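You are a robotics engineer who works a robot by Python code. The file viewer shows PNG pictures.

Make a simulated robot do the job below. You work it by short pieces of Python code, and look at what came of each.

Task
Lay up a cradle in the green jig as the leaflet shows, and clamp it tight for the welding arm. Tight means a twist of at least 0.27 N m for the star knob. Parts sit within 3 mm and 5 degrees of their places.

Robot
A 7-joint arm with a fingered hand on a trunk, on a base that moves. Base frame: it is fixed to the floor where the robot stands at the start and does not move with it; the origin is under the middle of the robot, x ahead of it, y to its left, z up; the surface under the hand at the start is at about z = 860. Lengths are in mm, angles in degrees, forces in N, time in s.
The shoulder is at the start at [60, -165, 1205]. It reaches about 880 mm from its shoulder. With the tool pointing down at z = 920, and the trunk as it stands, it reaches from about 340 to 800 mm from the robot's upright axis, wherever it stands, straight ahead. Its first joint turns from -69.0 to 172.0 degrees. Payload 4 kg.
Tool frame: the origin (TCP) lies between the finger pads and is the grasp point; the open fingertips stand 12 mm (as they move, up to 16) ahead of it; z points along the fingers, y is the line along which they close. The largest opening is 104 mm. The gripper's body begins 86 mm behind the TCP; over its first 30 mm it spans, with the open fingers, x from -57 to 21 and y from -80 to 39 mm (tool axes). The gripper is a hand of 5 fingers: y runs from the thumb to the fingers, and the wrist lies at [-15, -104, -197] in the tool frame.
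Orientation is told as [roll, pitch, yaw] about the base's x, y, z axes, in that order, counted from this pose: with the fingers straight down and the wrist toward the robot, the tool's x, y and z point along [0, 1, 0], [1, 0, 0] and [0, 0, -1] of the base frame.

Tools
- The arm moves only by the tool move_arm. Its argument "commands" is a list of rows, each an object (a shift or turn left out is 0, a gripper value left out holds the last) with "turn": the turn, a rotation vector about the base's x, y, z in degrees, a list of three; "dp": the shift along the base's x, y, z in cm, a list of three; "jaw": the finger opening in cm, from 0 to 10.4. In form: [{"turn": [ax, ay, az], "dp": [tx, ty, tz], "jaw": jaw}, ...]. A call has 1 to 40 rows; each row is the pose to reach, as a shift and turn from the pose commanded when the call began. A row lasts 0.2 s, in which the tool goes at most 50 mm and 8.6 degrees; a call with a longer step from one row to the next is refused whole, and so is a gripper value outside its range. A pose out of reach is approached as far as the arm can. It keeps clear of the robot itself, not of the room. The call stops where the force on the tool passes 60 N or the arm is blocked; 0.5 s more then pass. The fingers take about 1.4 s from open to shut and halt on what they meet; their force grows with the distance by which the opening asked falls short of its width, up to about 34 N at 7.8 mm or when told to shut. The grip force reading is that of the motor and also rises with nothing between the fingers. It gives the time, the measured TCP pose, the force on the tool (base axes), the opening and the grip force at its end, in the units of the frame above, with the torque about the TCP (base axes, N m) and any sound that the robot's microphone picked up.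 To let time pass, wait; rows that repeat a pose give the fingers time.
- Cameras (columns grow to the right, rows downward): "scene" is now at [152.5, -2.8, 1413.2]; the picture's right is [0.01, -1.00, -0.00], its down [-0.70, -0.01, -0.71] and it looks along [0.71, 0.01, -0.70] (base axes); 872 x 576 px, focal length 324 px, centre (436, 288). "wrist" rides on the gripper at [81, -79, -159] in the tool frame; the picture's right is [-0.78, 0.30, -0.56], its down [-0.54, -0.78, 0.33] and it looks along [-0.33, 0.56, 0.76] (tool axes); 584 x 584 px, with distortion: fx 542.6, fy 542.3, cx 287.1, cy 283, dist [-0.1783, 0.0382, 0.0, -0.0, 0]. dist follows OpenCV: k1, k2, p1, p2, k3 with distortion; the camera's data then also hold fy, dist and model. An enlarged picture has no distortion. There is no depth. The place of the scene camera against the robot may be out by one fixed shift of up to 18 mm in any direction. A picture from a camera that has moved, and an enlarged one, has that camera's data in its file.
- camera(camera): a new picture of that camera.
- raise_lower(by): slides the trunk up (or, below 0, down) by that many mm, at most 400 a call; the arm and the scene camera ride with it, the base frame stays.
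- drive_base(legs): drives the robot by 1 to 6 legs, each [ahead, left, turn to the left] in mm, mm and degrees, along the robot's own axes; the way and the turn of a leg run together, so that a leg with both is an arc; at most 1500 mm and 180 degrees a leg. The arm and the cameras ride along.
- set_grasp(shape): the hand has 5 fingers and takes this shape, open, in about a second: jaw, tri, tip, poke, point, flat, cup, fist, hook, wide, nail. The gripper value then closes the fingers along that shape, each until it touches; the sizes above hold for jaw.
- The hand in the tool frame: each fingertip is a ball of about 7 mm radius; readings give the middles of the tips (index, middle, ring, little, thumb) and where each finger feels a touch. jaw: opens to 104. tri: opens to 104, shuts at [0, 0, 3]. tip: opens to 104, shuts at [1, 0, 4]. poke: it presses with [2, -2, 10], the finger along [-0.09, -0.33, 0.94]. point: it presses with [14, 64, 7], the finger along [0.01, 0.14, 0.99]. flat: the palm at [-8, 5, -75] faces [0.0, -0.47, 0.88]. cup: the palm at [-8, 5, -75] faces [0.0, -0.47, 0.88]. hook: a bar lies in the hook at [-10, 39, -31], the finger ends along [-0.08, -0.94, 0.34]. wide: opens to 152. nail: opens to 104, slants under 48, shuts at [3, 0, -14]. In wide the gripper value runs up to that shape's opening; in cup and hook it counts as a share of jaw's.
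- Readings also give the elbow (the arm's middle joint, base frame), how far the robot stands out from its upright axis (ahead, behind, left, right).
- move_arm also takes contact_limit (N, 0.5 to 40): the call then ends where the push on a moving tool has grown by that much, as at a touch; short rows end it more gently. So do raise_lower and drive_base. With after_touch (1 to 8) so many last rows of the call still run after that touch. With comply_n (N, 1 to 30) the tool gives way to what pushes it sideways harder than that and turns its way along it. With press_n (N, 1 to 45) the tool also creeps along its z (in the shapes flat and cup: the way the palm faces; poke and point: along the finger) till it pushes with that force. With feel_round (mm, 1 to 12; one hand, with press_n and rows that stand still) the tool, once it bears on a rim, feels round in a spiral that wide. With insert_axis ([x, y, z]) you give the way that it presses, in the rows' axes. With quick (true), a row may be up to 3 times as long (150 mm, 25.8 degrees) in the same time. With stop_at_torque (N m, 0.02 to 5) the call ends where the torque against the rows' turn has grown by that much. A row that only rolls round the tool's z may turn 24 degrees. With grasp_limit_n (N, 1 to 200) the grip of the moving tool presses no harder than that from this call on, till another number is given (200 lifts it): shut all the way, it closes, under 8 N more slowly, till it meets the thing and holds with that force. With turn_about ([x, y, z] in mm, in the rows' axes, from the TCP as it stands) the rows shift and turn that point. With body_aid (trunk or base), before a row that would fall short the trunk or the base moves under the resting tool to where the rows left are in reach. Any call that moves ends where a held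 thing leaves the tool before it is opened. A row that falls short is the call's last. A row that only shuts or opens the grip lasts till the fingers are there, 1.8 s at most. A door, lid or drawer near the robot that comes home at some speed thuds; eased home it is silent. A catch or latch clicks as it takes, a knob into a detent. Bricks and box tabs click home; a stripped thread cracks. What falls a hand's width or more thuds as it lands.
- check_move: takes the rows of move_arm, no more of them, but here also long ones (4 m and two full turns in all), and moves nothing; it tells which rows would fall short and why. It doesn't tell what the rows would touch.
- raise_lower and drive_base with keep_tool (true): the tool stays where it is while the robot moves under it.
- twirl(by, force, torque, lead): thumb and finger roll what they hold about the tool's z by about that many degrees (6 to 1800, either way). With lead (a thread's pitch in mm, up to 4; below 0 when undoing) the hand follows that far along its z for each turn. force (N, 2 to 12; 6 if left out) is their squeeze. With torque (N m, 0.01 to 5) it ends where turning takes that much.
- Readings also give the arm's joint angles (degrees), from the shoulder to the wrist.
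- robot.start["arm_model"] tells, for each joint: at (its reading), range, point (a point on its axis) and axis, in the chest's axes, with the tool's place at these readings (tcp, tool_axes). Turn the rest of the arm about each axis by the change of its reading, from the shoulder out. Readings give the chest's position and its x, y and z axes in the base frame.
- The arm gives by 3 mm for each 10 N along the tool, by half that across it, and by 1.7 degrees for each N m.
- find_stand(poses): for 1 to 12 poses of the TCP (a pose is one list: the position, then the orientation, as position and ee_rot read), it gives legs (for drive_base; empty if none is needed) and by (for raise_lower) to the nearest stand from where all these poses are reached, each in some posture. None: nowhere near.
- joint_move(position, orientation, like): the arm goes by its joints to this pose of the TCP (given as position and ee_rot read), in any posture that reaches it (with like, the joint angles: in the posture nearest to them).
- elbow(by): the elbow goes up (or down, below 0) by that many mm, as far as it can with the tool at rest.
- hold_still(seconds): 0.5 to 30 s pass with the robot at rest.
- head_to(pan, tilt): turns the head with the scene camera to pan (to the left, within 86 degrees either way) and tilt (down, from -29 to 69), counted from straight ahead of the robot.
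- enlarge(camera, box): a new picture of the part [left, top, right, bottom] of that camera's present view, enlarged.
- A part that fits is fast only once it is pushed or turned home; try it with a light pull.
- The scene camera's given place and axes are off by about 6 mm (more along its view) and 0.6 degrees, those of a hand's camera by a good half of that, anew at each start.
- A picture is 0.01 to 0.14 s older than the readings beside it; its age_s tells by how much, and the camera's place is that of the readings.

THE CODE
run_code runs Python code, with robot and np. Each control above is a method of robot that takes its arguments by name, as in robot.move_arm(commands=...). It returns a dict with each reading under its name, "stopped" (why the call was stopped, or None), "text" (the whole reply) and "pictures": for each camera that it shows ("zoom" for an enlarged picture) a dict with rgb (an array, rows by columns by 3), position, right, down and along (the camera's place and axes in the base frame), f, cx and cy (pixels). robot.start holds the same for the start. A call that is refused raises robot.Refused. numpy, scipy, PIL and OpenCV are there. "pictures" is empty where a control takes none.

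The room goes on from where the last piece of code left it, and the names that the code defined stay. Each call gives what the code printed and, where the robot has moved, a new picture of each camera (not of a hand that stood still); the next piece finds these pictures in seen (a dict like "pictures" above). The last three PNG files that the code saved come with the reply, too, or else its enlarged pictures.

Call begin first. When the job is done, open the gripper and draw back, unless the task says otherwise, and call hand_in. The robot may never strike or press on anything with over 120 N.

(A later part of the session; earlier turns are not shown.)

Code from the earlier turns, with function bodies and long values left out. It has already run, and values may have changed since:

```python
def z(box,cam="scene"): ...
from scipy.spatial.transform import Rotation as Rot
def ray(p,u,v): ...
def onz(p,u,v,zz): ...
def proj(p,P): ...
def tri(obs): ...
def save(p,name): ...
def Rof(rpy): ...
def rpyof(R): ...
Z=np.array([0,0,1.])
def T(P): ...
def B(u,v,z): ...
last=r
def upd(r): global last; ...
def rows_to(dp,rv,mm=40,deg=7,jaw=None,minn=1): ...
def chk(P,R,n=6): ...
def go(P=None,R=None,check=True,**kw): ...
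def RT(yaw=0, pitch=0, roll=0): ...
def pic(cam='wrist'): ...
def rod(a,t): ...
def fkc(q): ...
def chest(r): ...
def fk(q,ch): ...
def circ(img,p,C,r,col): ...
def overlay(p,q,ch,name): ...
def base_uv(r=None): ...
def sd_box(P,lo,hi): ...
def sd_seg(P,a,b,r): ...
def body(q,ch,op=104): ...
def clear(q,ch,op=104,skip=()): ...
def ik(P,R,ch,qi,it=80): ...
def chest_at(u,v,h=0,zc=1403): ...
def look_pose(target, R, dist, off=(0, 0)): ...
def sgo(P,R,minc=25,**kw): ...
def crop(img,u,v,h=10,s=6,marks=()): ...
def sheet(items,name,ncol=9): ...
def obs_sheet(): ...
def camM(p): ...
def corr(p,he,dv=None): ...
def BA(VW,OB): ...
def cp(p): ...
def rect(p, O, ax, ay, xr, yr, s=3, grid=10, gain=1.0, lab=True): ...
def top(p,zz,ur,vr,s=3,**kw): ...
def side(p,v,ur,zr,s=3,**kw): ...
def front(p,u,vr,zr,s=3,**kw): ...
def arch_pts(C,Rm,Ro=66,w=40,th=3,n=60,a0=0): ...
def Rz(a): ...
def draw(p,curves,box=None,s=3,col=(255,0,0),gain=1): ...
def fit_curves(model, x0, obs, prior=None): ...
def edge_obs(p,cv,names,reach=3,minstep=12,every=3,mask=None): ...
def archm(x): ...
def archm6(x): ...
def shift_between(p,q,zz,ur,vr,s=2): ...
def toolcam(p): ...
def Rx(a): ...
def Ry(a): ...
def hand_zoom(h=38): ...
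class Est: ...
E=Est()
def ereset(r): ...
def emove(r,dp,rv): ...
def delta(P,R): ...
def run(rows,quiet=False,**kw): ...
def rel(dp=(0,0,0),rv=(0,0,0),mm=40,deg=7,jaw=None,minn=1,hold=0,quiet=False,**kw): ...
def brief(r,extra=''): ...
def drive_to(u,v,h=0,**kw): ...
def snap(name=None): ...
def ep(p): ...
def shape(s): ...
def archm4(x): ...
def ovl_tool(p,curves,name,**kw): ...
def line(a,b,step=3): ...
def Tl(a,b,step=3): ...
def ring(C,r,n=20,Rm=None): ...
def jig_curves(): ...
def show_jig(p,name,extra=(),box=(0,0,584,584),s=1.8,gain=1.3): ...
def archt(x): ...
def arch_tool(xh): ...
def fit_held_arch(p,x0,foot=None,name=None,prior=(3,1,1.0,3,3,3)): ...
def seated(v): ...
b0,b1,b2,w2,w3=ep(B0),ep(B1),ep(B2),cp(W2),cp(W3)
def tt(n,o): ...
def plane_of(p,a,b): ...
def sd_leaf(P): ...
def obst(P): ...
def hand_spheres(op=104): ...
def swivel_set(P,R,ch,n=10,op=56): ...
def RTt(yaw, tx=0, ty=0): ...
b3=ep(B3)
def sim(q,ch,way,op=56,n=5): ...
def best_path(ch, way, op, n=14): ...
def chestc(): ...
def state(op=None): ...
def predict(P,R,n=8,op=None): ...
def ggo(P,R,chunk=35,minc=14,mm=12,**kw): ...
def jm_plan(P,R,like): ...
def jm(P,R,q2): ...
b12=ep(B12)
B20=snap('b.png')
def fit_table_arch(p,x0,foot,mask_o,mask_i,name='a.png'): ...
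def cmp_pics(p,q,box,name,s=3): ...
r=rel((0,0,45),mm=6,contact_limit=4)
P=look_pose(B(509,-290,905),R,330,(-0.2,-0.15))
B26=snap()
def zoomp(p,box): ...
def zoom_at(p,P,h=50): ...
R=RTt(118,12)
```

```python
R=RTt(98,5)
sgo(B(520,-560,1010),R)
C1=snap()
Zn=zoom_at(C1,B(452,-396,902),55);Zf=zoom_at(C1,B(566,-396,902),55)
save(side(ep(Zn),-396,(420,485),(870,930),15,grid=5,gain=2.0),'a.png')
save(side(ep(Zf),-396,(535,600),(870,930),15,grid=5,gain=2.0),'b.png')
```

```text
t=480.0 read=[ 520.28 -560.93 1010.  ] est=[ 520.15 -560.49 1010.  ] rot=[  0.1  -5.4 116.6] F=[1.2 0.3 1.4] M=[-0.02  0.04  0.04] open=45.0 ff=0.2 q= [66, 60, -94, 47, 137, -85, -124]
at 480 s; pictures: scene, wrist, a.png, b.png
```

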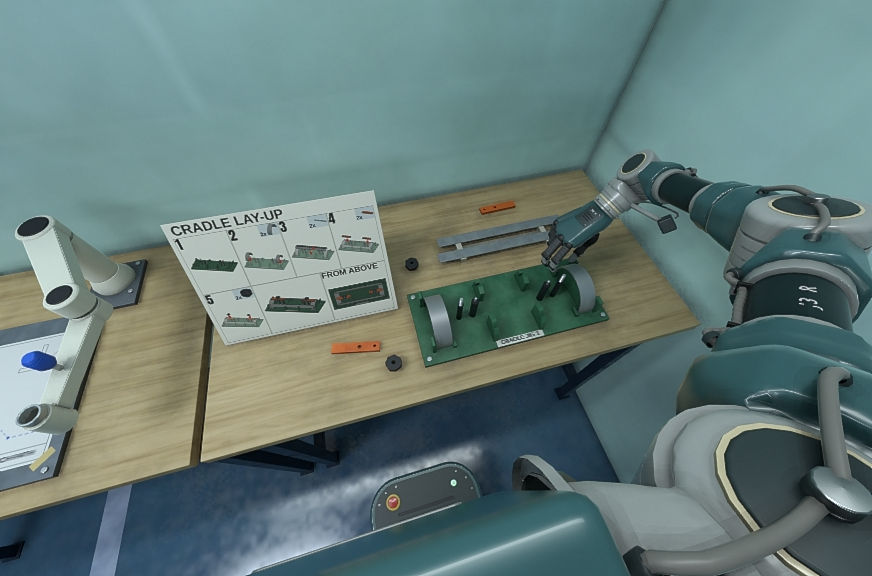

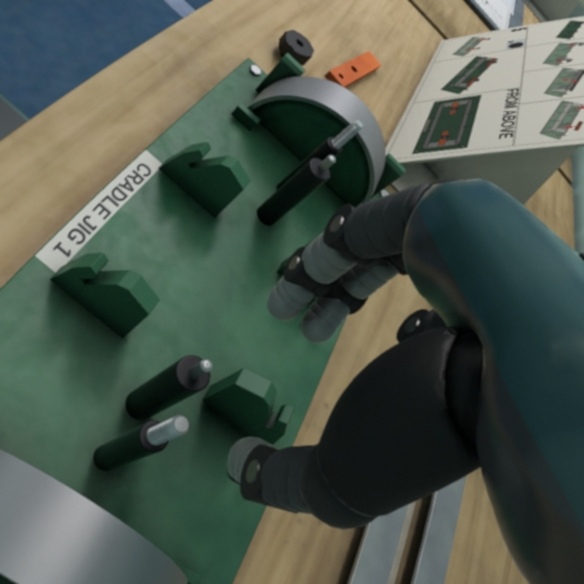

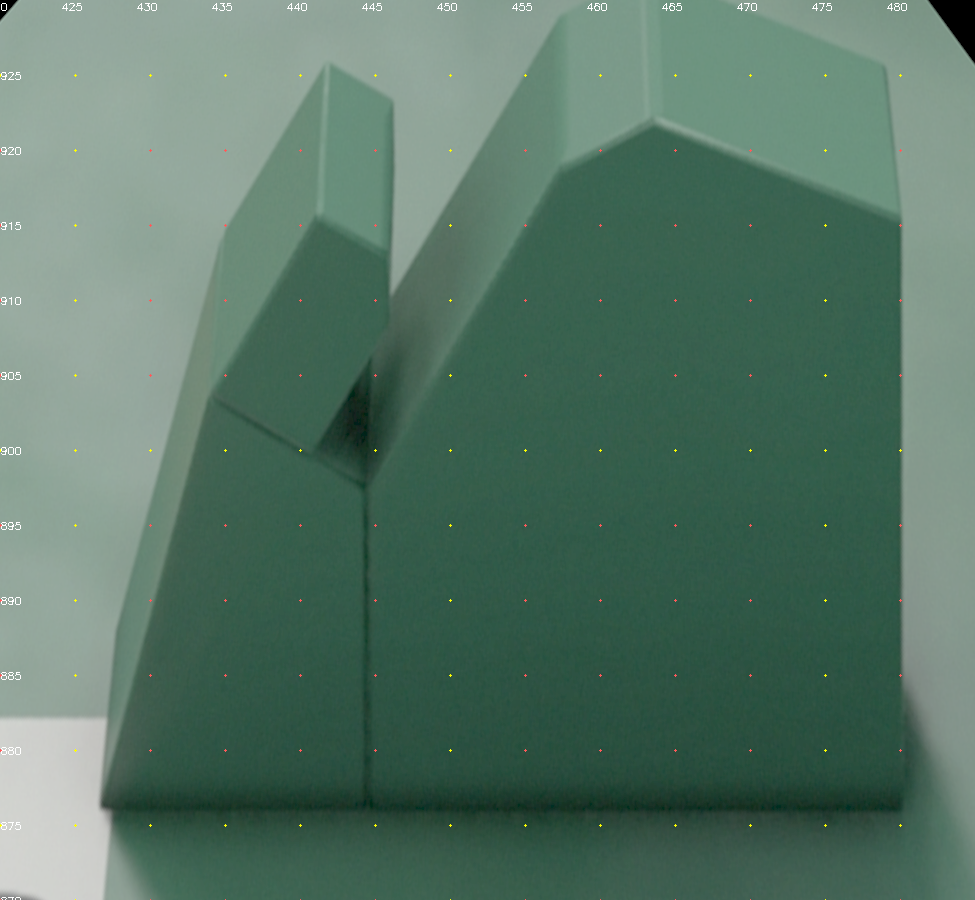

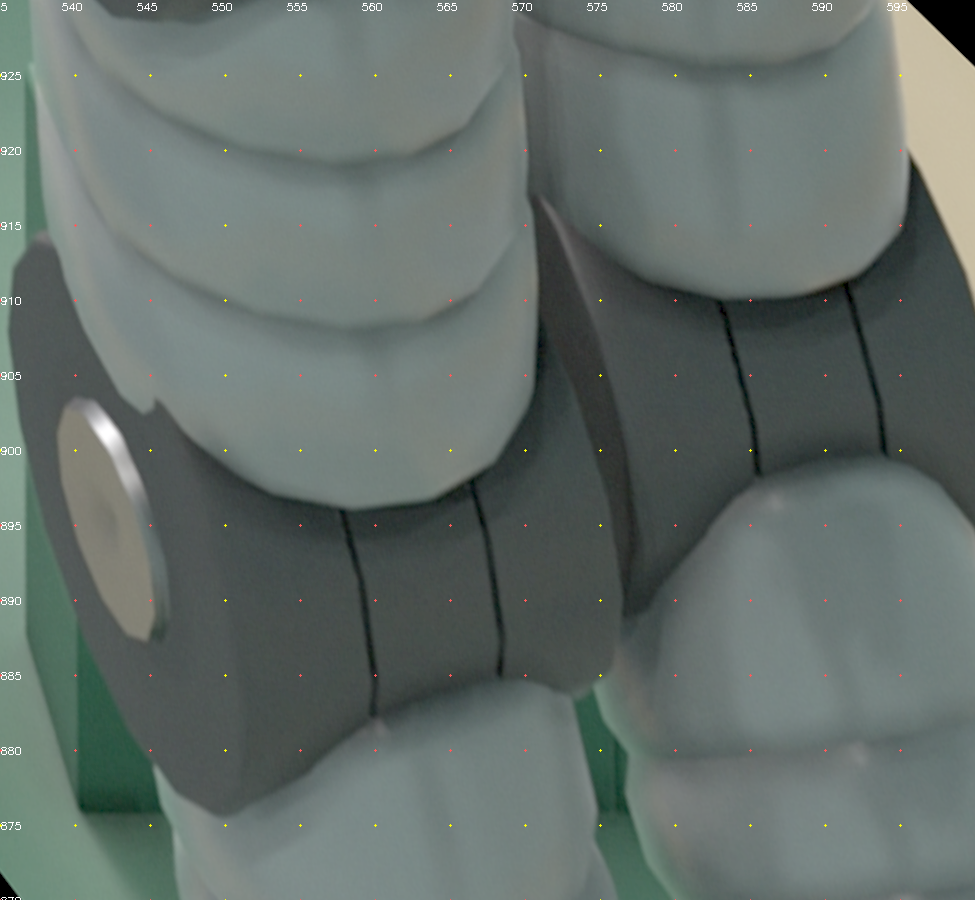

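```python
ggo(B(520,-450,1100),RT(50),chunk=100,mm=30)
drive_to(170,-240,0)
robot.head_to(pan=-20,tilt=52)
R=RT(25,25);P=look_pose(B(728,-380,880),R,340,(-0.2,-0.1));print(T(P))
ggo(P,R,chunk=100,mm=30);C2=snap('a.png')
P=look_pose(B(728,-690,880),R,340,(-0.2,-0.1));print(T(P))
ggo(P,R,chunk=100,mm=30);C3=snap('b.png')
```

```text
t=484.5 read=[ 520.37 -450.79 1099.2 ] est=[ 520.08 -450.17 1099.83] rot=[ 0.  -0.3 68.2] F=[0.6 0.2 0. ] M=[-0.01  0.01 -0.03] open=45.0 ff=0.2 q= [78, 82, -97, 102, 110, -41, -43] 
   least clearance (176.0, 'table', 'th') elbow [ 172.81 -626.55 1399.  ]
t=486.4 read=[ 644.27 -558.02 1099.2 ] est=[ 644.27 -558.02 1099.2 ] rot=[ 0.2 -0.1 68.4] F=[-0.6 -0.1 -0.5] M=[ 0.   -0.03  0.01] open=45.0 ff=0.0 q= [78, 82, -97, 102, 110, -41, -44] 
base [ 168.48 -236.77    0.1 ] [537.0, 240.0, 240.0, 567.0]
[ 698.57 -439.21 1035.48]
t=492.7 read=[ 698.32 -440.44 1036.  ] est=[ 698.51 -439.52 1035.61] rot=[ 0.1 25.1 43.4] F=[-0.3 -0.2  0.6] M=[ 0.03 -0.02  0.  ] open=45.0 ff=0.1 q= [80, 49, -103, 91, 78, -58, 21] 
   least clearance (117.0, 'side', 'upper') elbow [ 460.97 -646.01 1373.8 ]
[ 698.57 -749.21 1035.48]
t=497.8 read=[ 699.96 -747.91 1035.9 ] est=[ 698.89 -748.92 1035.58] rot=[ 0.3 25.  43.5] F=[-0.9 -0.4 -0.1] M=[0.02 0.   0.  ] open=45.0 ff=0.1 q= [74, 62, -95, 54, 103, -60, -38] 
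   least clearance (82.0, 'side', 'wrist') elbow [ 398.22 -694.04 1370.1 ]
at 498 s; pictures: scene, wrist, a.png, b.png
```

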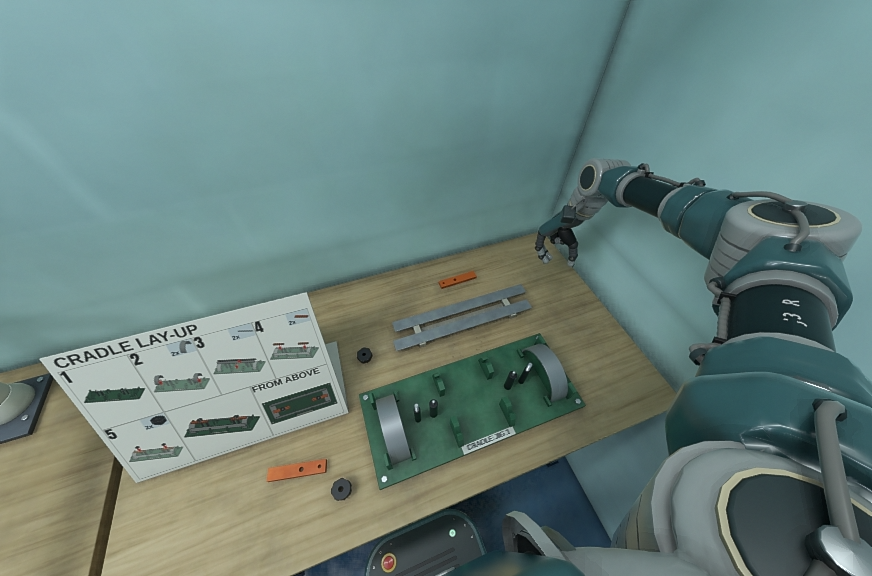

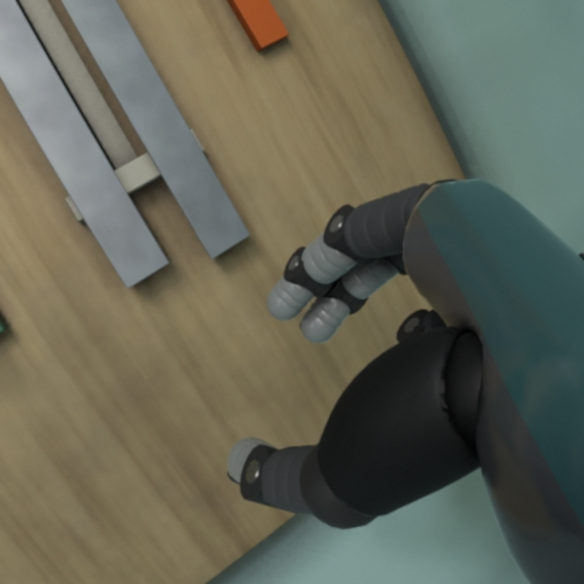

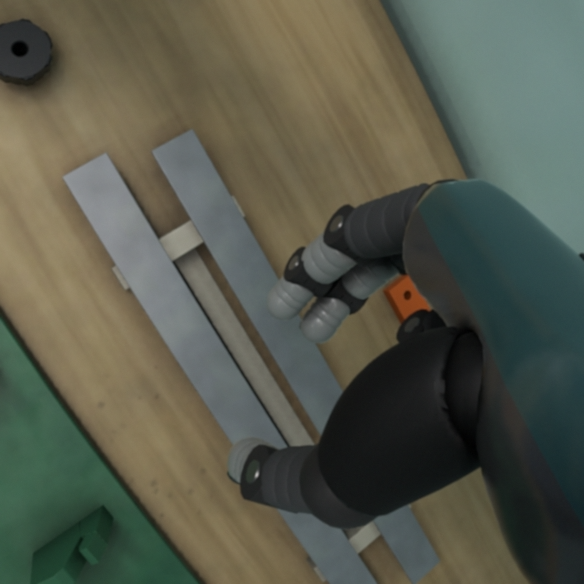

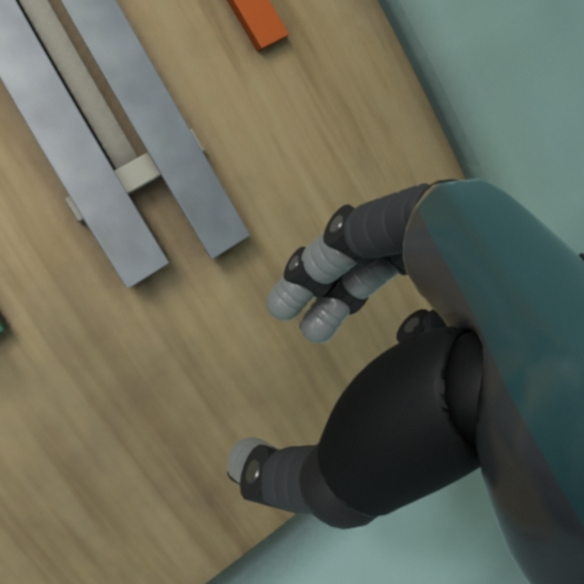

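```python
c2,c3=ep(C2),ep(C3)
tt('far L far',[(c2,191.5,129),(b3,101,343),(b0,153,251),(b12,41,288)])
tt('far L near',[(c2,152,151),(b3,57.5,378),(b0,122,244.5),(ep(B20),0,516)][:3])
tt('near L far',[(c2,105.5,152.5),(b0,97,224),(b3,3,391)]);tt('near L near',[(c2,63.5,176.5),(b0,64,215)])
tt('far R far',[(c3,249,235.5),(c2,438,561)]);tt('far R near',[(c3,213,259),(c2,414,583)])
ims=[top(c2,883,(670,785),(-420,-310),4.5,grid=5,lab=False),top(c3,883,(670,785),(-750,-640),4.5,grid=5,lab=False)]
save(np.hstack(ims),'a.png')
ims=[top(b0,883,(670,785),(-420,-310),4.5,grid=5,lab=False),top(b3,883,(670,785),(-420,-310),4.5,grid=5,lab=False)]
save(np.hstack(ims),'b.png')
for p,n,q in ((c2,'fLf',(191.5,129)),(c2,'fLn',(152,151)),(c2,'nLf',(105.5,152.5)),(c2,'nLn',(63.5,176.5)),(c3,'fRf',(249,235.5)),(c3,'fRn',(213,259)),(c3,'nRf',(168.5,263)),(c3,'nRn',(129,288))): print(n,T(onz(p,*q,883)))
```

```text
far L far [ 765.92 -333.46  884.53] [0.68, 0.6, 0.09, 0.62]
far L near [ 737.65 -334.01  881.54] [0.56, 0.31, 0.31]
near L far [ 712.62 -321.66  882.24] [0.67, 0.39, 0.35]
near L near [ 683.89 -321.49  880.95] [0.22, 0.22]
far R far [ 764.71 -719.13  879.66] [0.19, 0.19]
far R near [ 737.08 -719.74  878.79] [0.45, 0.45]
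fLf [ 765.69 -333.41  883.  ]
fLn [ 736.88 -333.81  883.  ]
nLf [ 711.98 -321.35  883.  ]
nLn [ 683.54 -321.75  883.  ]
fRf [ 763.87 -718.73  883.  ]
fRn [ 735.67 -719.2   883.  ]
nRf [ 710.46 -706.64  883.  ]
nRn [ 682.18 -706.79  883.  ]
at 498 s; pictures: a.png, b.png
```

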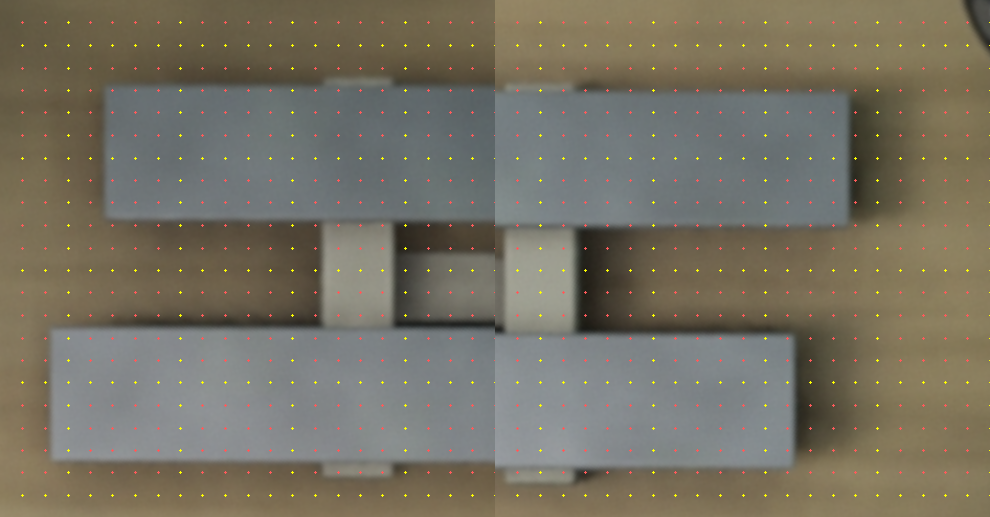

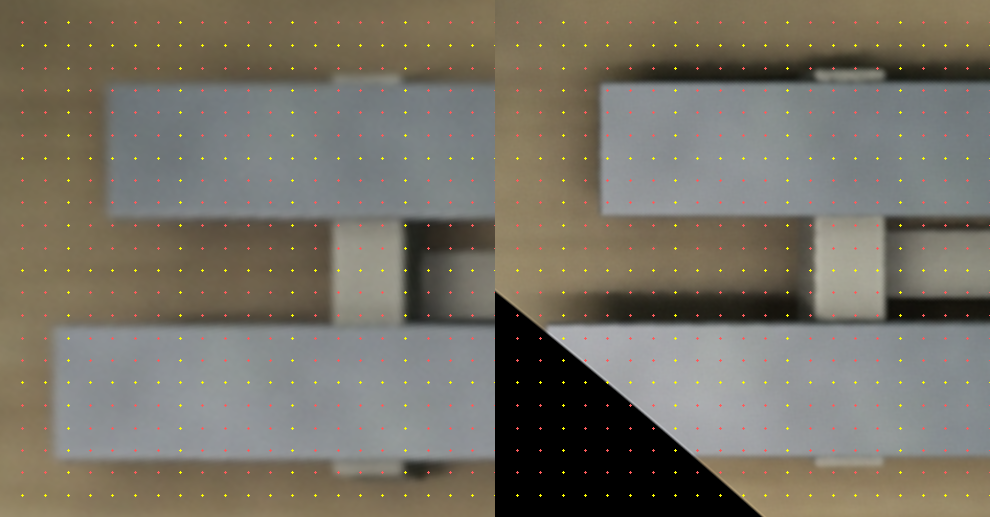

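```python
R=RT(0.15);C=B(751,-526.4,0);yv=R[:,1]
ggo(B(724,-526.4,990),R,chunk=100,mm=30)
go(C-yv*27+Z*915,R,jaw=40,mm=15,hold=1)
zs=[]
for k in range(2):
    go(C-yv*27+Z*902,R,mm=5,quiet=True)
    z0=E.P[2];r=rel((0,0,-14),mm=0.7,contact_limit=2);zs.append(E.P[2]);print(z0,r['stopped'][:20],r['position'][2])
    rel((0,0,8),quiet=True)
print(zs)
go(C+Z*908,R,mm=8,jaw=38,hold=1)
C4=snap()
```

```text
t=501.7 read=[ 724.42 -525.54  990.3 ] est=[ 724.1  -526.2   990.07] rot=[ 0.1 -0.1 18.4] F=[-0.2  0.   0.4] M=[-0.02 -0.01  0.  ] open=45.0 ff=0.1 q= [67, 64, -99, 97, 37, -38, 63] 
   least clearance (134.0, 'side', 'upper') elbow [ 384.63 -696.6  1342.4 ]
t=503.3 read=[ 724.2  -527.47  916.5 ] est=[ 724.05 -526.7   915.35] rot=[ 0.2  0.  18.5] F=[-0.6 -0.7  0.4] M=[ 0.01 -0.02  0.  ] open=38.8 ff=0.0 q= [58, 57, -98, 86, 28, -31, 70] 
t=508.3 read=[ 724.17 -527.25  891.9 ] est=[ 724.2  -526.73  891.9 ] rot=[ 0.2  0.  18.5] F=[-0.3  0.7 -0.8] M=[ 0.01 -0.03 -0.03] open=39.1 ff=0.0 STOP: stopped in row 17: the force on the tool changed by as much as was asked; the commanded po q= [54, 55, -97, 82, 25, -29, 72] 
901.8466235455693 stopped in row 17: t 891.9
t=514.2 read=[ 725.53 -526.65  891.6 ] est=[ 724.   -526.47  891.6 ] rot=[-0.3  0.2 18.5] F=[-1.3  0.1 -0.6] M=[ 0.01 -0.04  0.05] open=39.1 ff=0.0 STOP: stopped in row 18: the force on the tool changed by as much as was asked; the commanded po q= [54, 54, -96, 82, 25, -29, 71] 
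902.0 stopped in row 18: t 891.6
[np.float64(891.9), np.float64(891.6)]
t=515.9 read=[ 750.1  -526.24  908.1 ] est=[ 750.76 -526.36  908.03] rot=[-0.3  0.2 18.5] F=[ 0.6  0.4 -0.3] M=[0. 0. 0.] open=38.0 ff=0.1 q= [58, 53, -98, 79, 32, -29, 66]
at 516 s; pictures: scene, wrist
```

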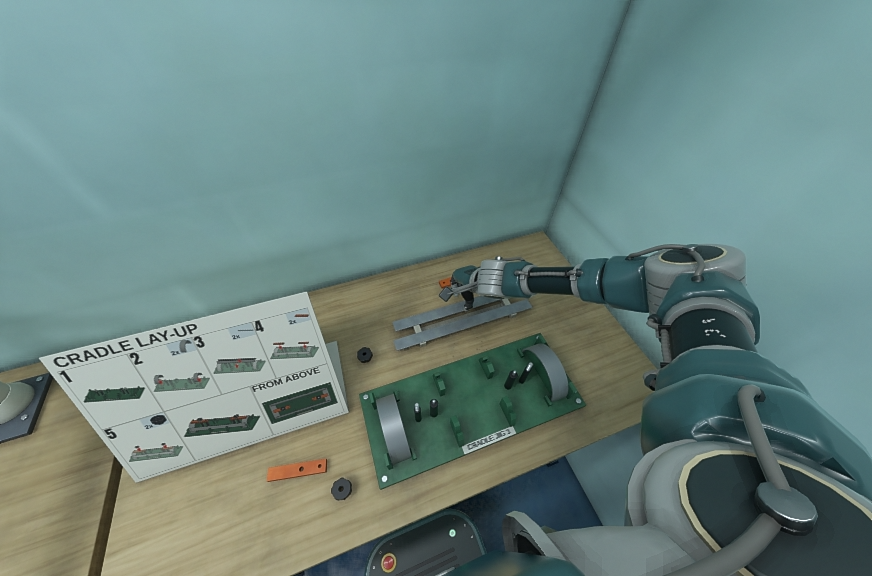

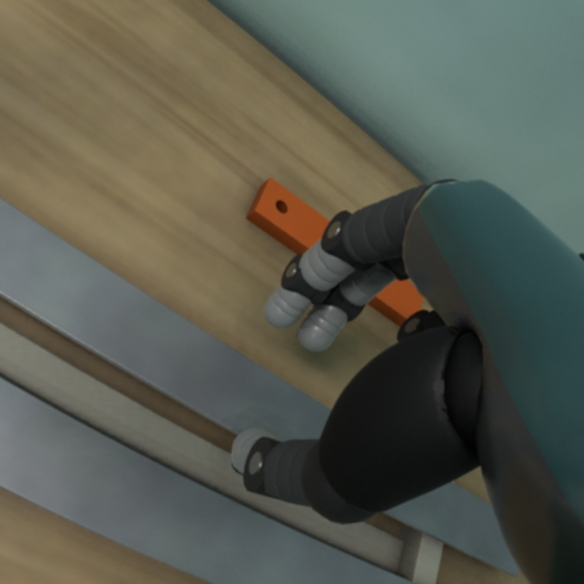

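```python
K={n:T(onz(p,*q,880.3)) for p,n,q in ((c2,'fLf',(191.5,129)),(c2,'fLn',(152,151)),(c2,'nLf',(105.5,152.5)),(c2,'nLn',(63.5,176.5)),(c3,'fRf',(249,235.5)),(c3,'fRn',(213,259)),(c3,'nRf',(168.5,263)),(c3,'nRn',(129,288)))}
SF=np.mean([K[k] for k in K if k[0]=='f'],0);SN=np.mean([K[k] for k in K if k[0]=='n'],0);print(K,SF,SN)
save(top(ep(C4),880.3,(670,790),(-620,-420),5,grid=5,lab=False),'a.png')
```

```text
{'fLf': array([ 766.54, -333.13,  880.3 ]), 'fLn': array([ 737.5 , -333.53,  880.3 ]), 'nLf': array([ 712.39, -320.97,  880.3 ]), 'nLn': array([ 683.72, -321.37,  880.3 ]), 'fRf': array([ 764.71, -719.06,  880.3 ]), 'fRn': array([ 736.28, -719.54,  880.3 ]), 'nRf': array([ 710.86, -706.87,  880.3 ]), 'nRn': array([ 682.36, -707.03,  880.3 ])} [ 751.26 -526.31  880.3 ] [ 697.33 -514.06  880.3 ]
at 516 s; pictures: a.png
```

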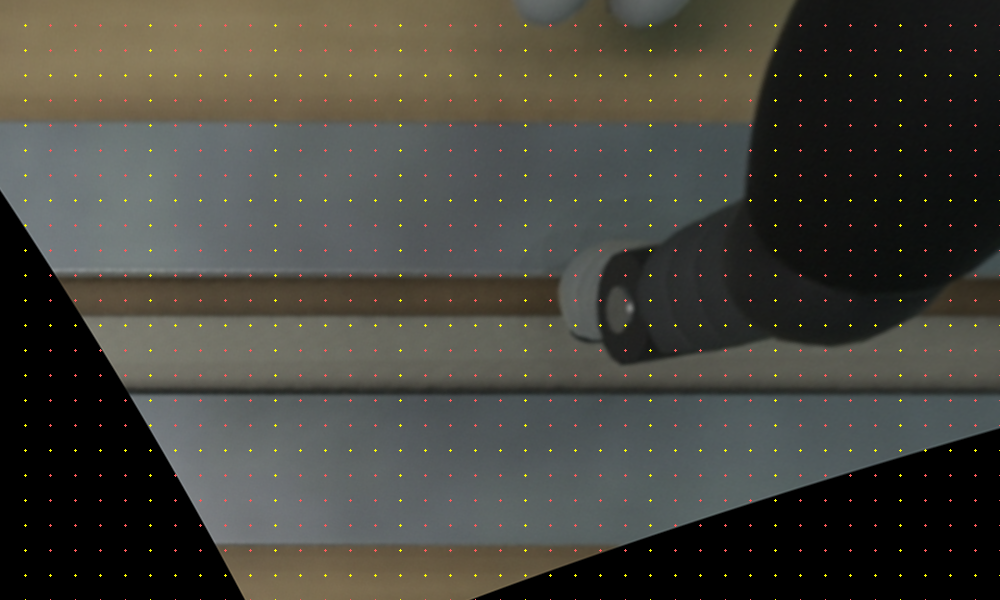

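```python
C=B(750.9,-526.3,0)
go(C+Z*896,R,mm=5,quiet=True)
r=go(C+Z*882.0,R,mm=2,contact_limit=3);assert r['stopped'] is None
r=run([dict(jaw=j/10) for j in (35,23,23,23)],grasp_limit_n=5);print(r['fingertips'])
for k in range(3):
    r=upd(robot.hold_still(seconds=0.5));print(r.get('touch'),r['fingertips'][0],r['fingertips'][1],r['fingertips'][4])
C5=snap()
```

```text
t=519.4 read=[ 751.4  -526.46  881.9 ] est=[ 750.99 -526.33  881.98] rot=[-0.3  0.2 18.5] F=[ 0.7  0.5 -0.4] M=[0.   0.02 0.02] open=38.0 ff=0.1 q= [55, 50, -97, 74, 30, -27, 66] 
t=521.1 read=[ 751.46 -526.27  882.1 ] est=[ 750.99 -526.33  881.98] rot=[-0.3  0.2 18.5] F=[-1.  -0.5  0. ] M=[ 0.03 -0.02  0.  ] open=27.9 ff=5.1 | mean force: [-0.43, 0.0, -0.02] | touch: [[9.1, 14.8, 4.1], [-9.8, 14.9, 4.3], None, None, [0.7, -15.3, 3.7]] q= [55, 50, -97, 74, 30, -27, 66] 
[[10.3, 19.8, 4.7], [-8.7, 20.0, 3.8], [-24.5, -6.8, -62.9], [-35.6, -7.1, -68.0], [0.9, -20.6, 2.5]]
[[8.3, 15.0, 3.1], [-8.8, 13.6, 4.5], None, None, [-0.6, -16.0, 2.9]] [8.2, 20.3, 3.3] [-8.7, 20.0, 3.8] [-0.3, -22.4, 3.1]
[[8.3, 15.0, 2.3], [-9.7, 14.2, 3.8], None, None, [-0.6, -15.1, 3.3]] [8.2, 20.3, 3.3] [-8.7, 20.0, 3.8] [0.6, -21.2, 2.7]
[[7.5, 15.6, 2.8], [-8.9, 13.3, 3.7], None, None, [-0.1, -15.1, 2.5]] [8.2, 20.3, 3.3] [-8.7, 20.0, 3.8] [0.6, -21.2, 2.7]
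at 523 s; pictures: scene, wrist
```

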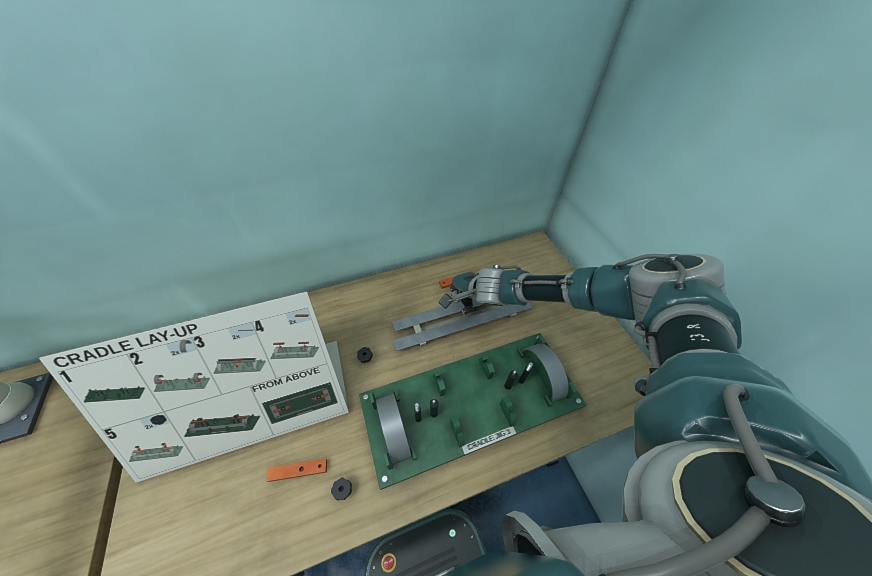

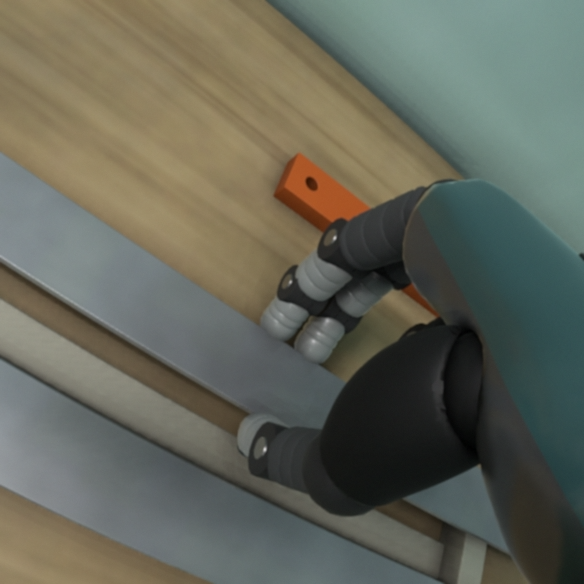

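```python
r=run([dict(jaw=2.0)]*3,grasp_limit_n=15);print(r['fingertips'])
C6=snap()
r=rel((0,0,8),mm=2,hold=3);print(r['fingertips'])
C7=snap();r=upd(robot.hold_still(seconds=3));brief(r);C8=snap()
SW,SL,STH=30.0,386.0,3.0
def stripm(x):
    Rm=Rot.from_rotvec(x[3:6],degrees=True).as_matrix();c={}
    for n,y,zz in (('t+',SW/2,-STH/2),('t-',-SW/2,-STH/2),('b-',-SW/2,STH/2),('b+',SW/2,STH/2)):
        c[n]=x[:3]+line([-SL/2,y,zz],[SL/2 if False else 110,y,zz],3)@Rm.T
    return c
cv=stripm(np.array([0,-0.3,3.2,0,0,0]))
ims=[draw(toolcam(p),[cv[k] for k in('t+','t-','b-')],box=np.array([0,130,584,584]),s=1.2,gain=1.3) for p in (C5,C6,C7,C8)]
save(np.vstack([np.hstack(ims[:2]),np.hstack(ims[2:])]),'a.png')
```

```text
t=524.0 read=[ 751.4  -526.46  882.  ] est=[ 750.99 -526.33  881.98] rot=[-0.3  0.2 18.5] F=[-0.2  0.5  0.2] M=[-0.01  0.   -0.02] open=26.9 ff=15.3 | mean force: [-0.44, 0.2, -0.06] | touch: [[9.0, 14.9, 3.9], [-8.2, 14.9, 3.0], None, None, [-0.2, -14.9, 3.2]] q= [55, 50, -97, 74, 30, -27, 66] 
[[9.0, 19.1, 3.8], [-7.4, 19.8, 2.3], [-24.4, -5.8, -64.5], [-37.0, -6.8, -70.5], [-0.3, -19.1, 3.0]]
t=526.7 read=[ 750.86 -527.76  889.2 ] est=[ 750.86 -527.76  889.2 ] rot=[-0.2  0.2 18.5] F=[-0.4  0.  -0.6] M=[-0.03  0.01 -0.02] open=21.5 ff=0.1 STOP: stopped in row 7: the held thing left the tool; the commanded pose is now the measured one | mean force: [-0.32, -0.25, -1.74] q= [56, 51, -97, 76, 31, -28, 66] 
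[[9.8, 17.0, 3.9], [-8.9, 16.9, 4.5], [-24.3, -5.5, -57.6], [-37.2, -7.9, -63.2], [0.4, -18.1, 3.4]]
t=530.2 read=[ 750.86 -527.76  889.2 ] est=[ 750.86 -527.76  889.2 ] rot=[-0.2  0.2 18.5] F=[-0.4  0.6  0.5] M=[-0.01  0.01  0.01] open=21.7 ff=0.1 | mean force: [0.03, -0.01, -0.01] q= [56, 51, -97, 76, 31, -28, 66]
at 531 s; pictures: scene, wrist, a.png
```

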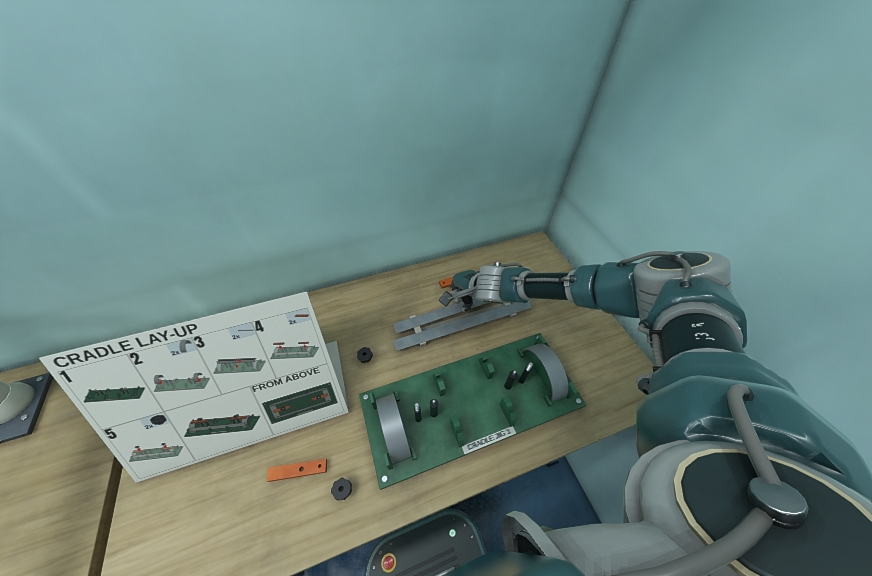

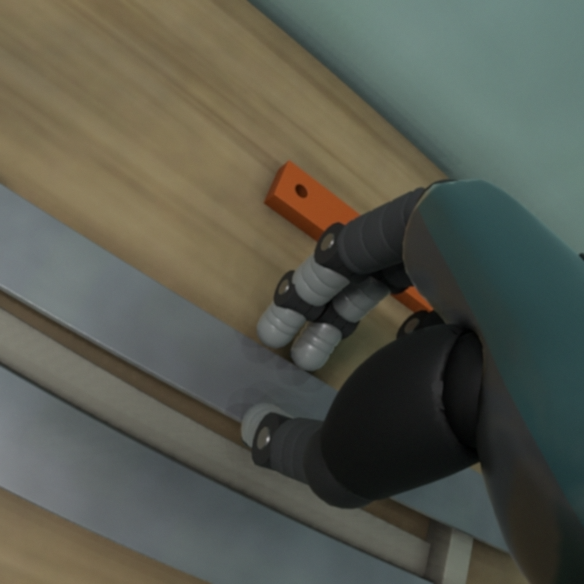

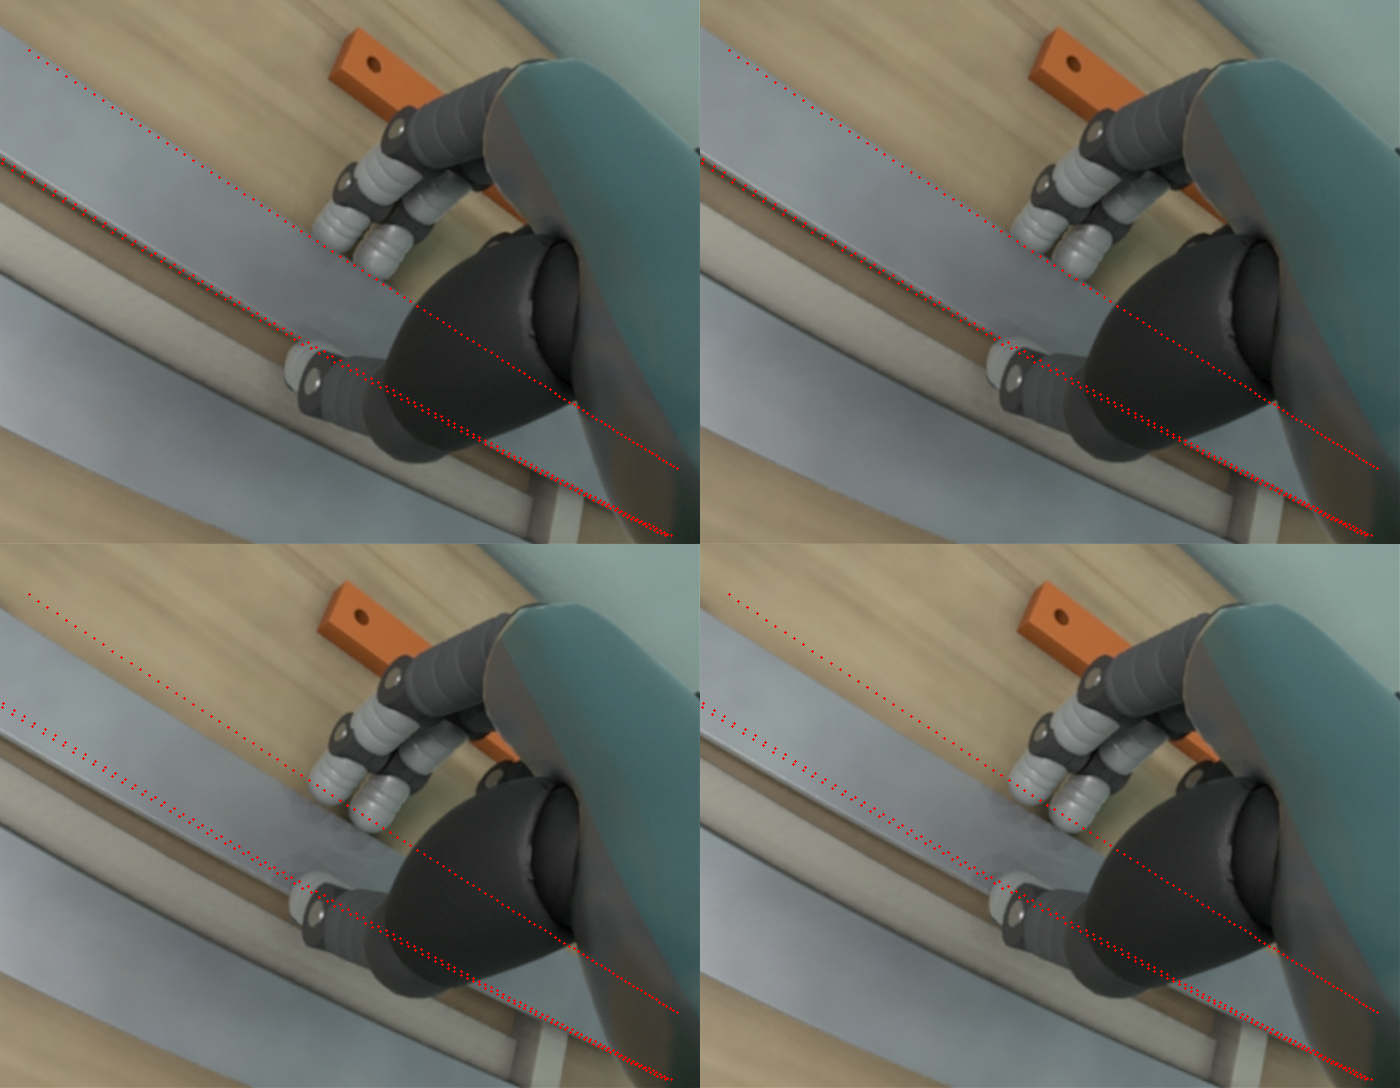

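```python
rel((0,0,25),mm=8,jaw=38)
C9=snap()
R2=RT(25,25)
ggo(look_pose(B(728,-380,880),R2,340,(-0.2,-0.1)),R2,chunk=100,mm=30);C10=snap()
ggo(look_pose(B(728,-690,880),R2,340,(-0.2,-0.1)),R2,chunk=100,mm=30);C11=snap()
save(np.hstack([top(ep(C10),880.3,(670,785),(-400,-300),5,grid=5),top(ep(C11),880.3,(670,785),(-740,-640),5,grid=5)]),'a.png')
save(top(ep(C9),880.3,(670,790),(-620,-420),5,grid=5),'b.png')
```

```text
t=532.0 read=[ 750.54 -526.49  915.9 ] est=[ 750.7  -527.12  915.06] rot=[-0.2  0.2 18.5] F=[0.  0.2 0.2] M=[ 0.   -0.01  0.02] open=37.5 ff=0.1 q= [58, 54, -97, 80, 34, -30, 64] 
t=535.9 read=[ 699.33 -440.57 1037.  ] est=[ 698.75 -439.53 1035.84] rot=[ 0.  24.8 43.4] F=[ 0.1  0.2 -0.4] M=[ 0.05 -0.01  0.01] open=37.3 ff=0.1 q= [82, 50, -104, 92, 79, -58, 21] 
   least clearance (99.0, 'table', 'th') elbow [ 461.61 -647.91 1374.1 ]
t=540.9 read=[ 700.79 -748.92 1034.6 ] est=[ 699.07 -749.15 1035.28] rot=[-0.1 25.1 43.3] F=[ 0.5 -0.8  0.6] M=[-0.02 -0.02  0.02] open=37.3 ff=0.0 q= [76, 62, -98, 54, 104, -60, -37] 
   least clearance (83.0, 'side', 'wrist') elbow [ 398.38 -696.09 1369.8 ]
at 541 s; pictures: scene, wrist, a.png, b.png
```

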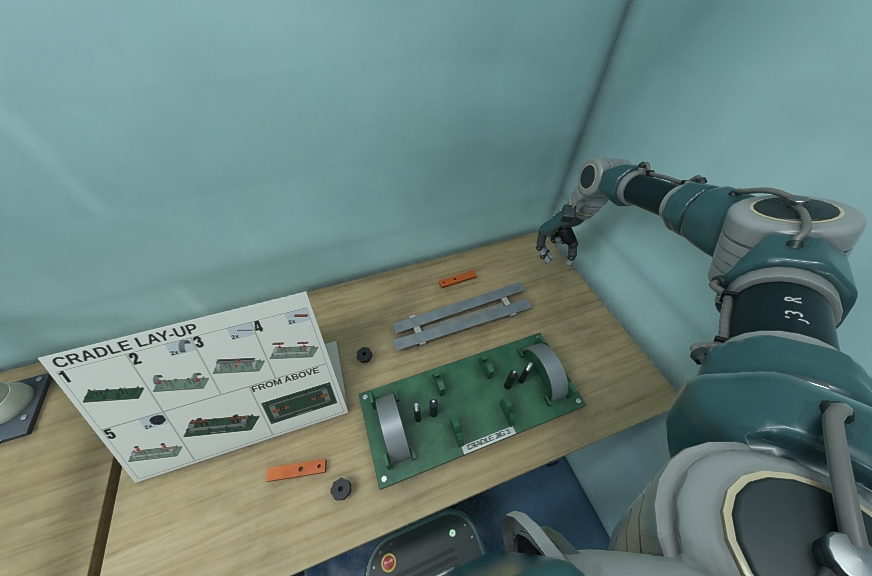

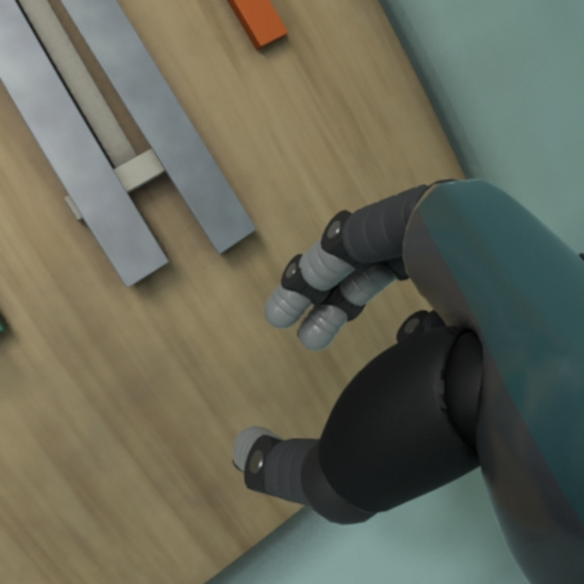

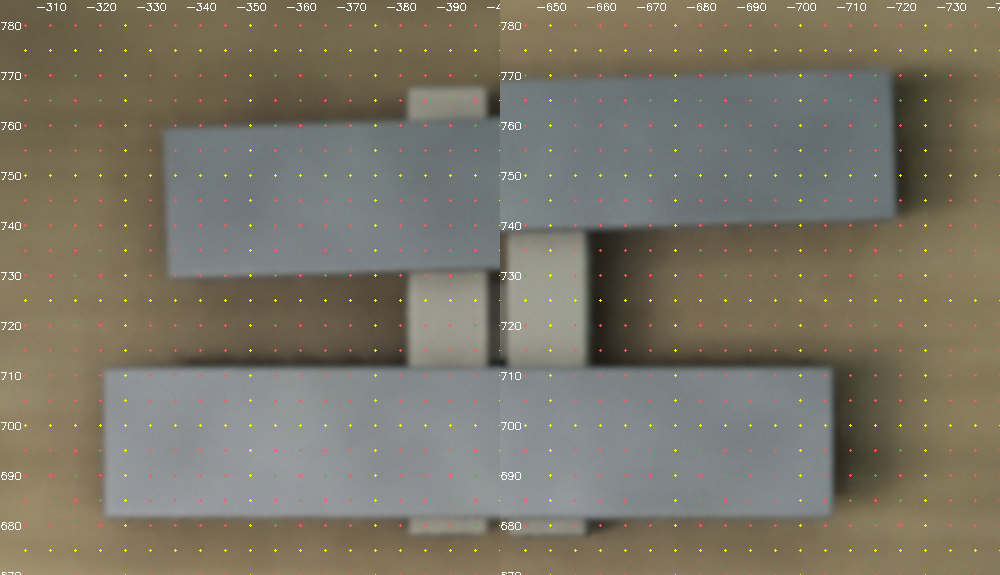

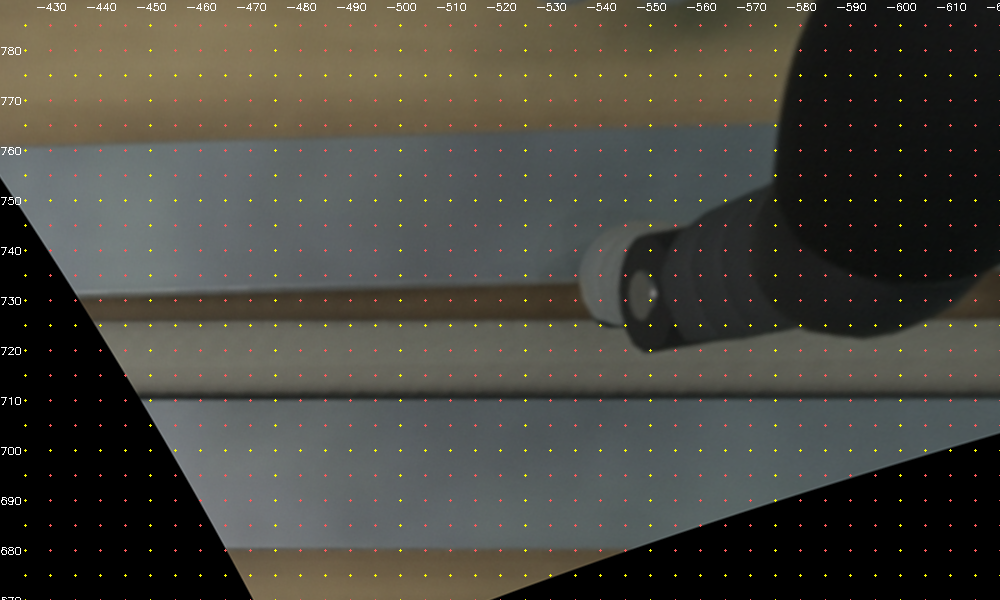

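```python
R=RT(1.75);C=B(750.0,-526.0,0);yv=R[:,1]
ggo(C+Z*960,R,chunk=100,mm=30)
go(C-yv*27+Z*905,R,jaw=40,mm=15,hold=1,quiet=True)
go(C-yv*27+Z*899,R,mm=5,quiet=True)
r=rel((0,0,-12),mm=0.7,contact_limit=2);zt=E.P[2];print(zt)
rel((0,0,6),quiet=True)
go(C+Z*(zt+6),R,mm=8,jaw=37,hold=1,quiet=True)
C12=snap();save(top(ep(C12),zt-11.5,(700,790),(-620,-420),5,grid=5),'a.png')
```

```text
t=545.4 read=[ 750.22 -525.23  959.2 ] est=[ 750.05 -525.81  959.81] rot=[ 0.   0.2 19.8] F=[ 0.  -0.4 -0.2] M=[-0.02 -0.03 -0.02] open=37.3 ff=0.1 q= [64, 58, -98, 87, 39, -33, 60] 
   least clearance (110.0, 'table', 'th') elbow [ 407.82 -677.41 1326.  ]
t=551.0 read=[ 722.37 -527.29  892.9 ] est=[ 722.78 -526.89  892.9 ] rot=[ 0.   0.1 19.9] F=[ 0.1  0.2 -0.2] M=[ 0.   -0.02  0.01] open=39.9 ff=0.0 STOP: stopped in row 14: the force on the tool changed by as much as was asked; the commanded po q= [54, 55, -96, 82, 26, -28, 70] 
892.9
at 554 s; pictures: scene, wrist, a.png
```

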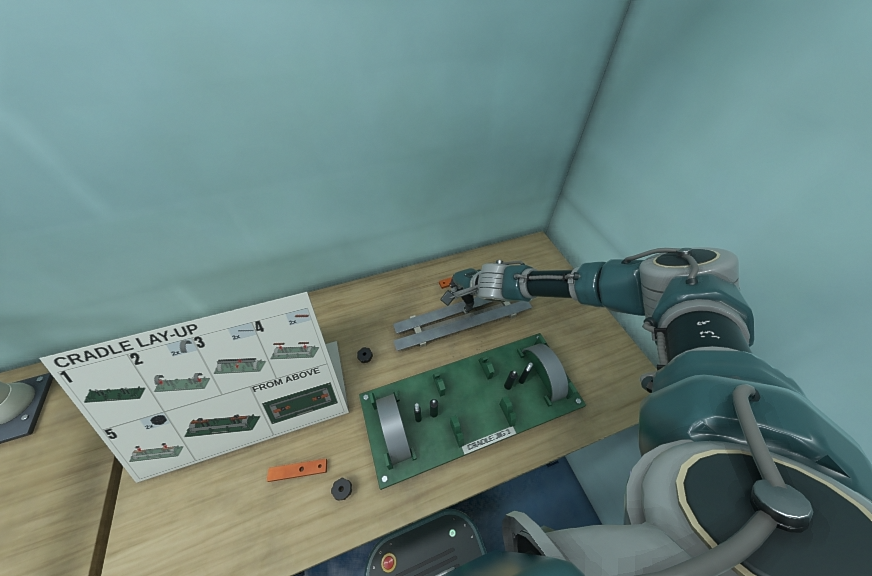

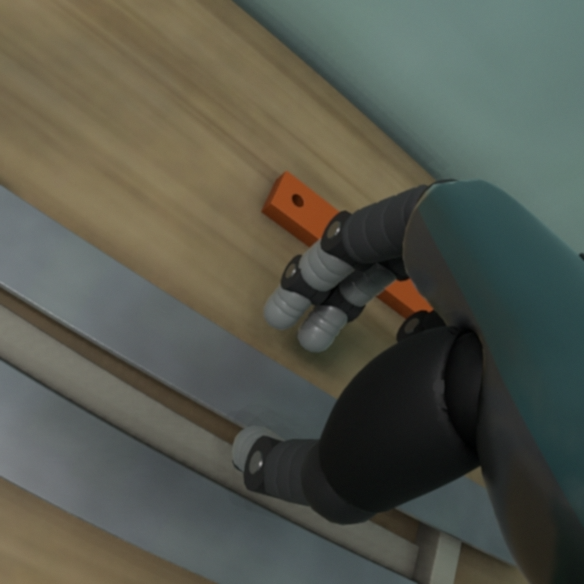

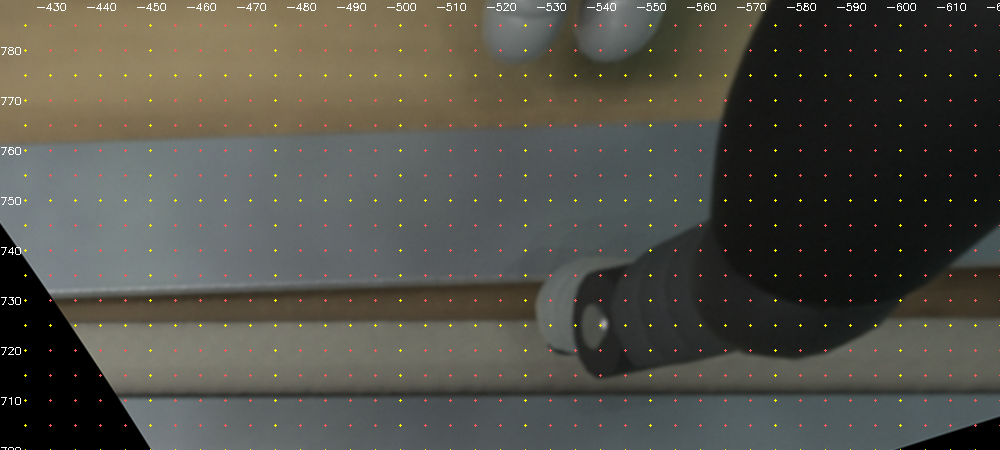

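```python
C=B(749.6,-526.0,0)
r=go(C+Z*(zt-11.1),R,mm=2,contact_limit=3);assert r['stopped'] is None
r=run([dict(jaw=j/10) for j in (34,23,23,23)],grasp_limit_n=5,quiet=True)
def tlog(n=4):
    tt_=[];ft=[];F=[]
    for k in range(n):
        r=upd(robot.hold_still(seconds=0.5));t=r.get('touch')
        if not t or any(t[i] is None for i in (0,1,4)): print('touch',t,r['opening']);return None
        tt_.append([t[i] for i in (0,1,4)]);ft.append([r['fingertips'][i] for i in (0,1,4)]);F.append(r['mean force'])
    a=np.mean(tt_,0);b=np.mean(ft,0)
    print('touch',a.round(1).tolist(),'tips',b.round(1).tolist(),'dz',(a-b)[:,2].round(1),'F',np.mean(F,0).round(1),'ff',r['finger_force'],'open',r['opening']);return a
tlog();C13=snap()
r=run([dict(jaw=2.0)]*3,grasp_limit_n=10,quiet=True);tlog();C14=snap()
r=rel((0,0,3),mm=1,hold=1,quiet=True);print(r['stopped']);tlog();C15=snap()
```

```text
t=556.3 read=[ 751.02 -525.7   881.3 ] est=[ 749.9  -525.94  881.69] rot=[ 0.   0.1 19.9] F=[-1.2  0.5 -0.9] M=[0.03 0.02 0.03] open=38.3 ff=0.1 q= [55, 50, -97, 74, 31, -25, 65] 
touch [[8.2, 14.8, 4.0], [-8.2, 15.1, 3.7], [0.3, -15.0, 3.2]] tips [[7.8, 20.0, 3.5], [-7.8, 20.0, 3.6], [0.2, -21.1, 3.0]] dz [0.5 0.1 0.1] F [0.  0.  0.1] ff 4.9 open 27.0
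touch [[8.8, 15.1, 4.0], [-9.1, 14.6, 4.1], [-0.2, -14.9, 3.4]] tips [[8.5, 19.3, 3.0], [-8.8, 19.8, 3.9], [0.2, -21.1, 3.0]] dz [1.  0.2 0.3] F [-0.5  0.2  0.1] ff 9.9 open 25.2
None
touch [[8.8, 14.9, 4.0], [-9.1, 14.8, 3.8], [-0.3, -14.9, 3.0]] tips [[8.5, 19.3, 3.0], [-8.8, 19.8, 3.9], [0.2, -21.1, 3.0]] dz [ 1.  -0.1  0. ] F [ 0.1  0.  -2.8] ff 10.5 open 25.2
at 568 s; pictures: scene, wrist
```

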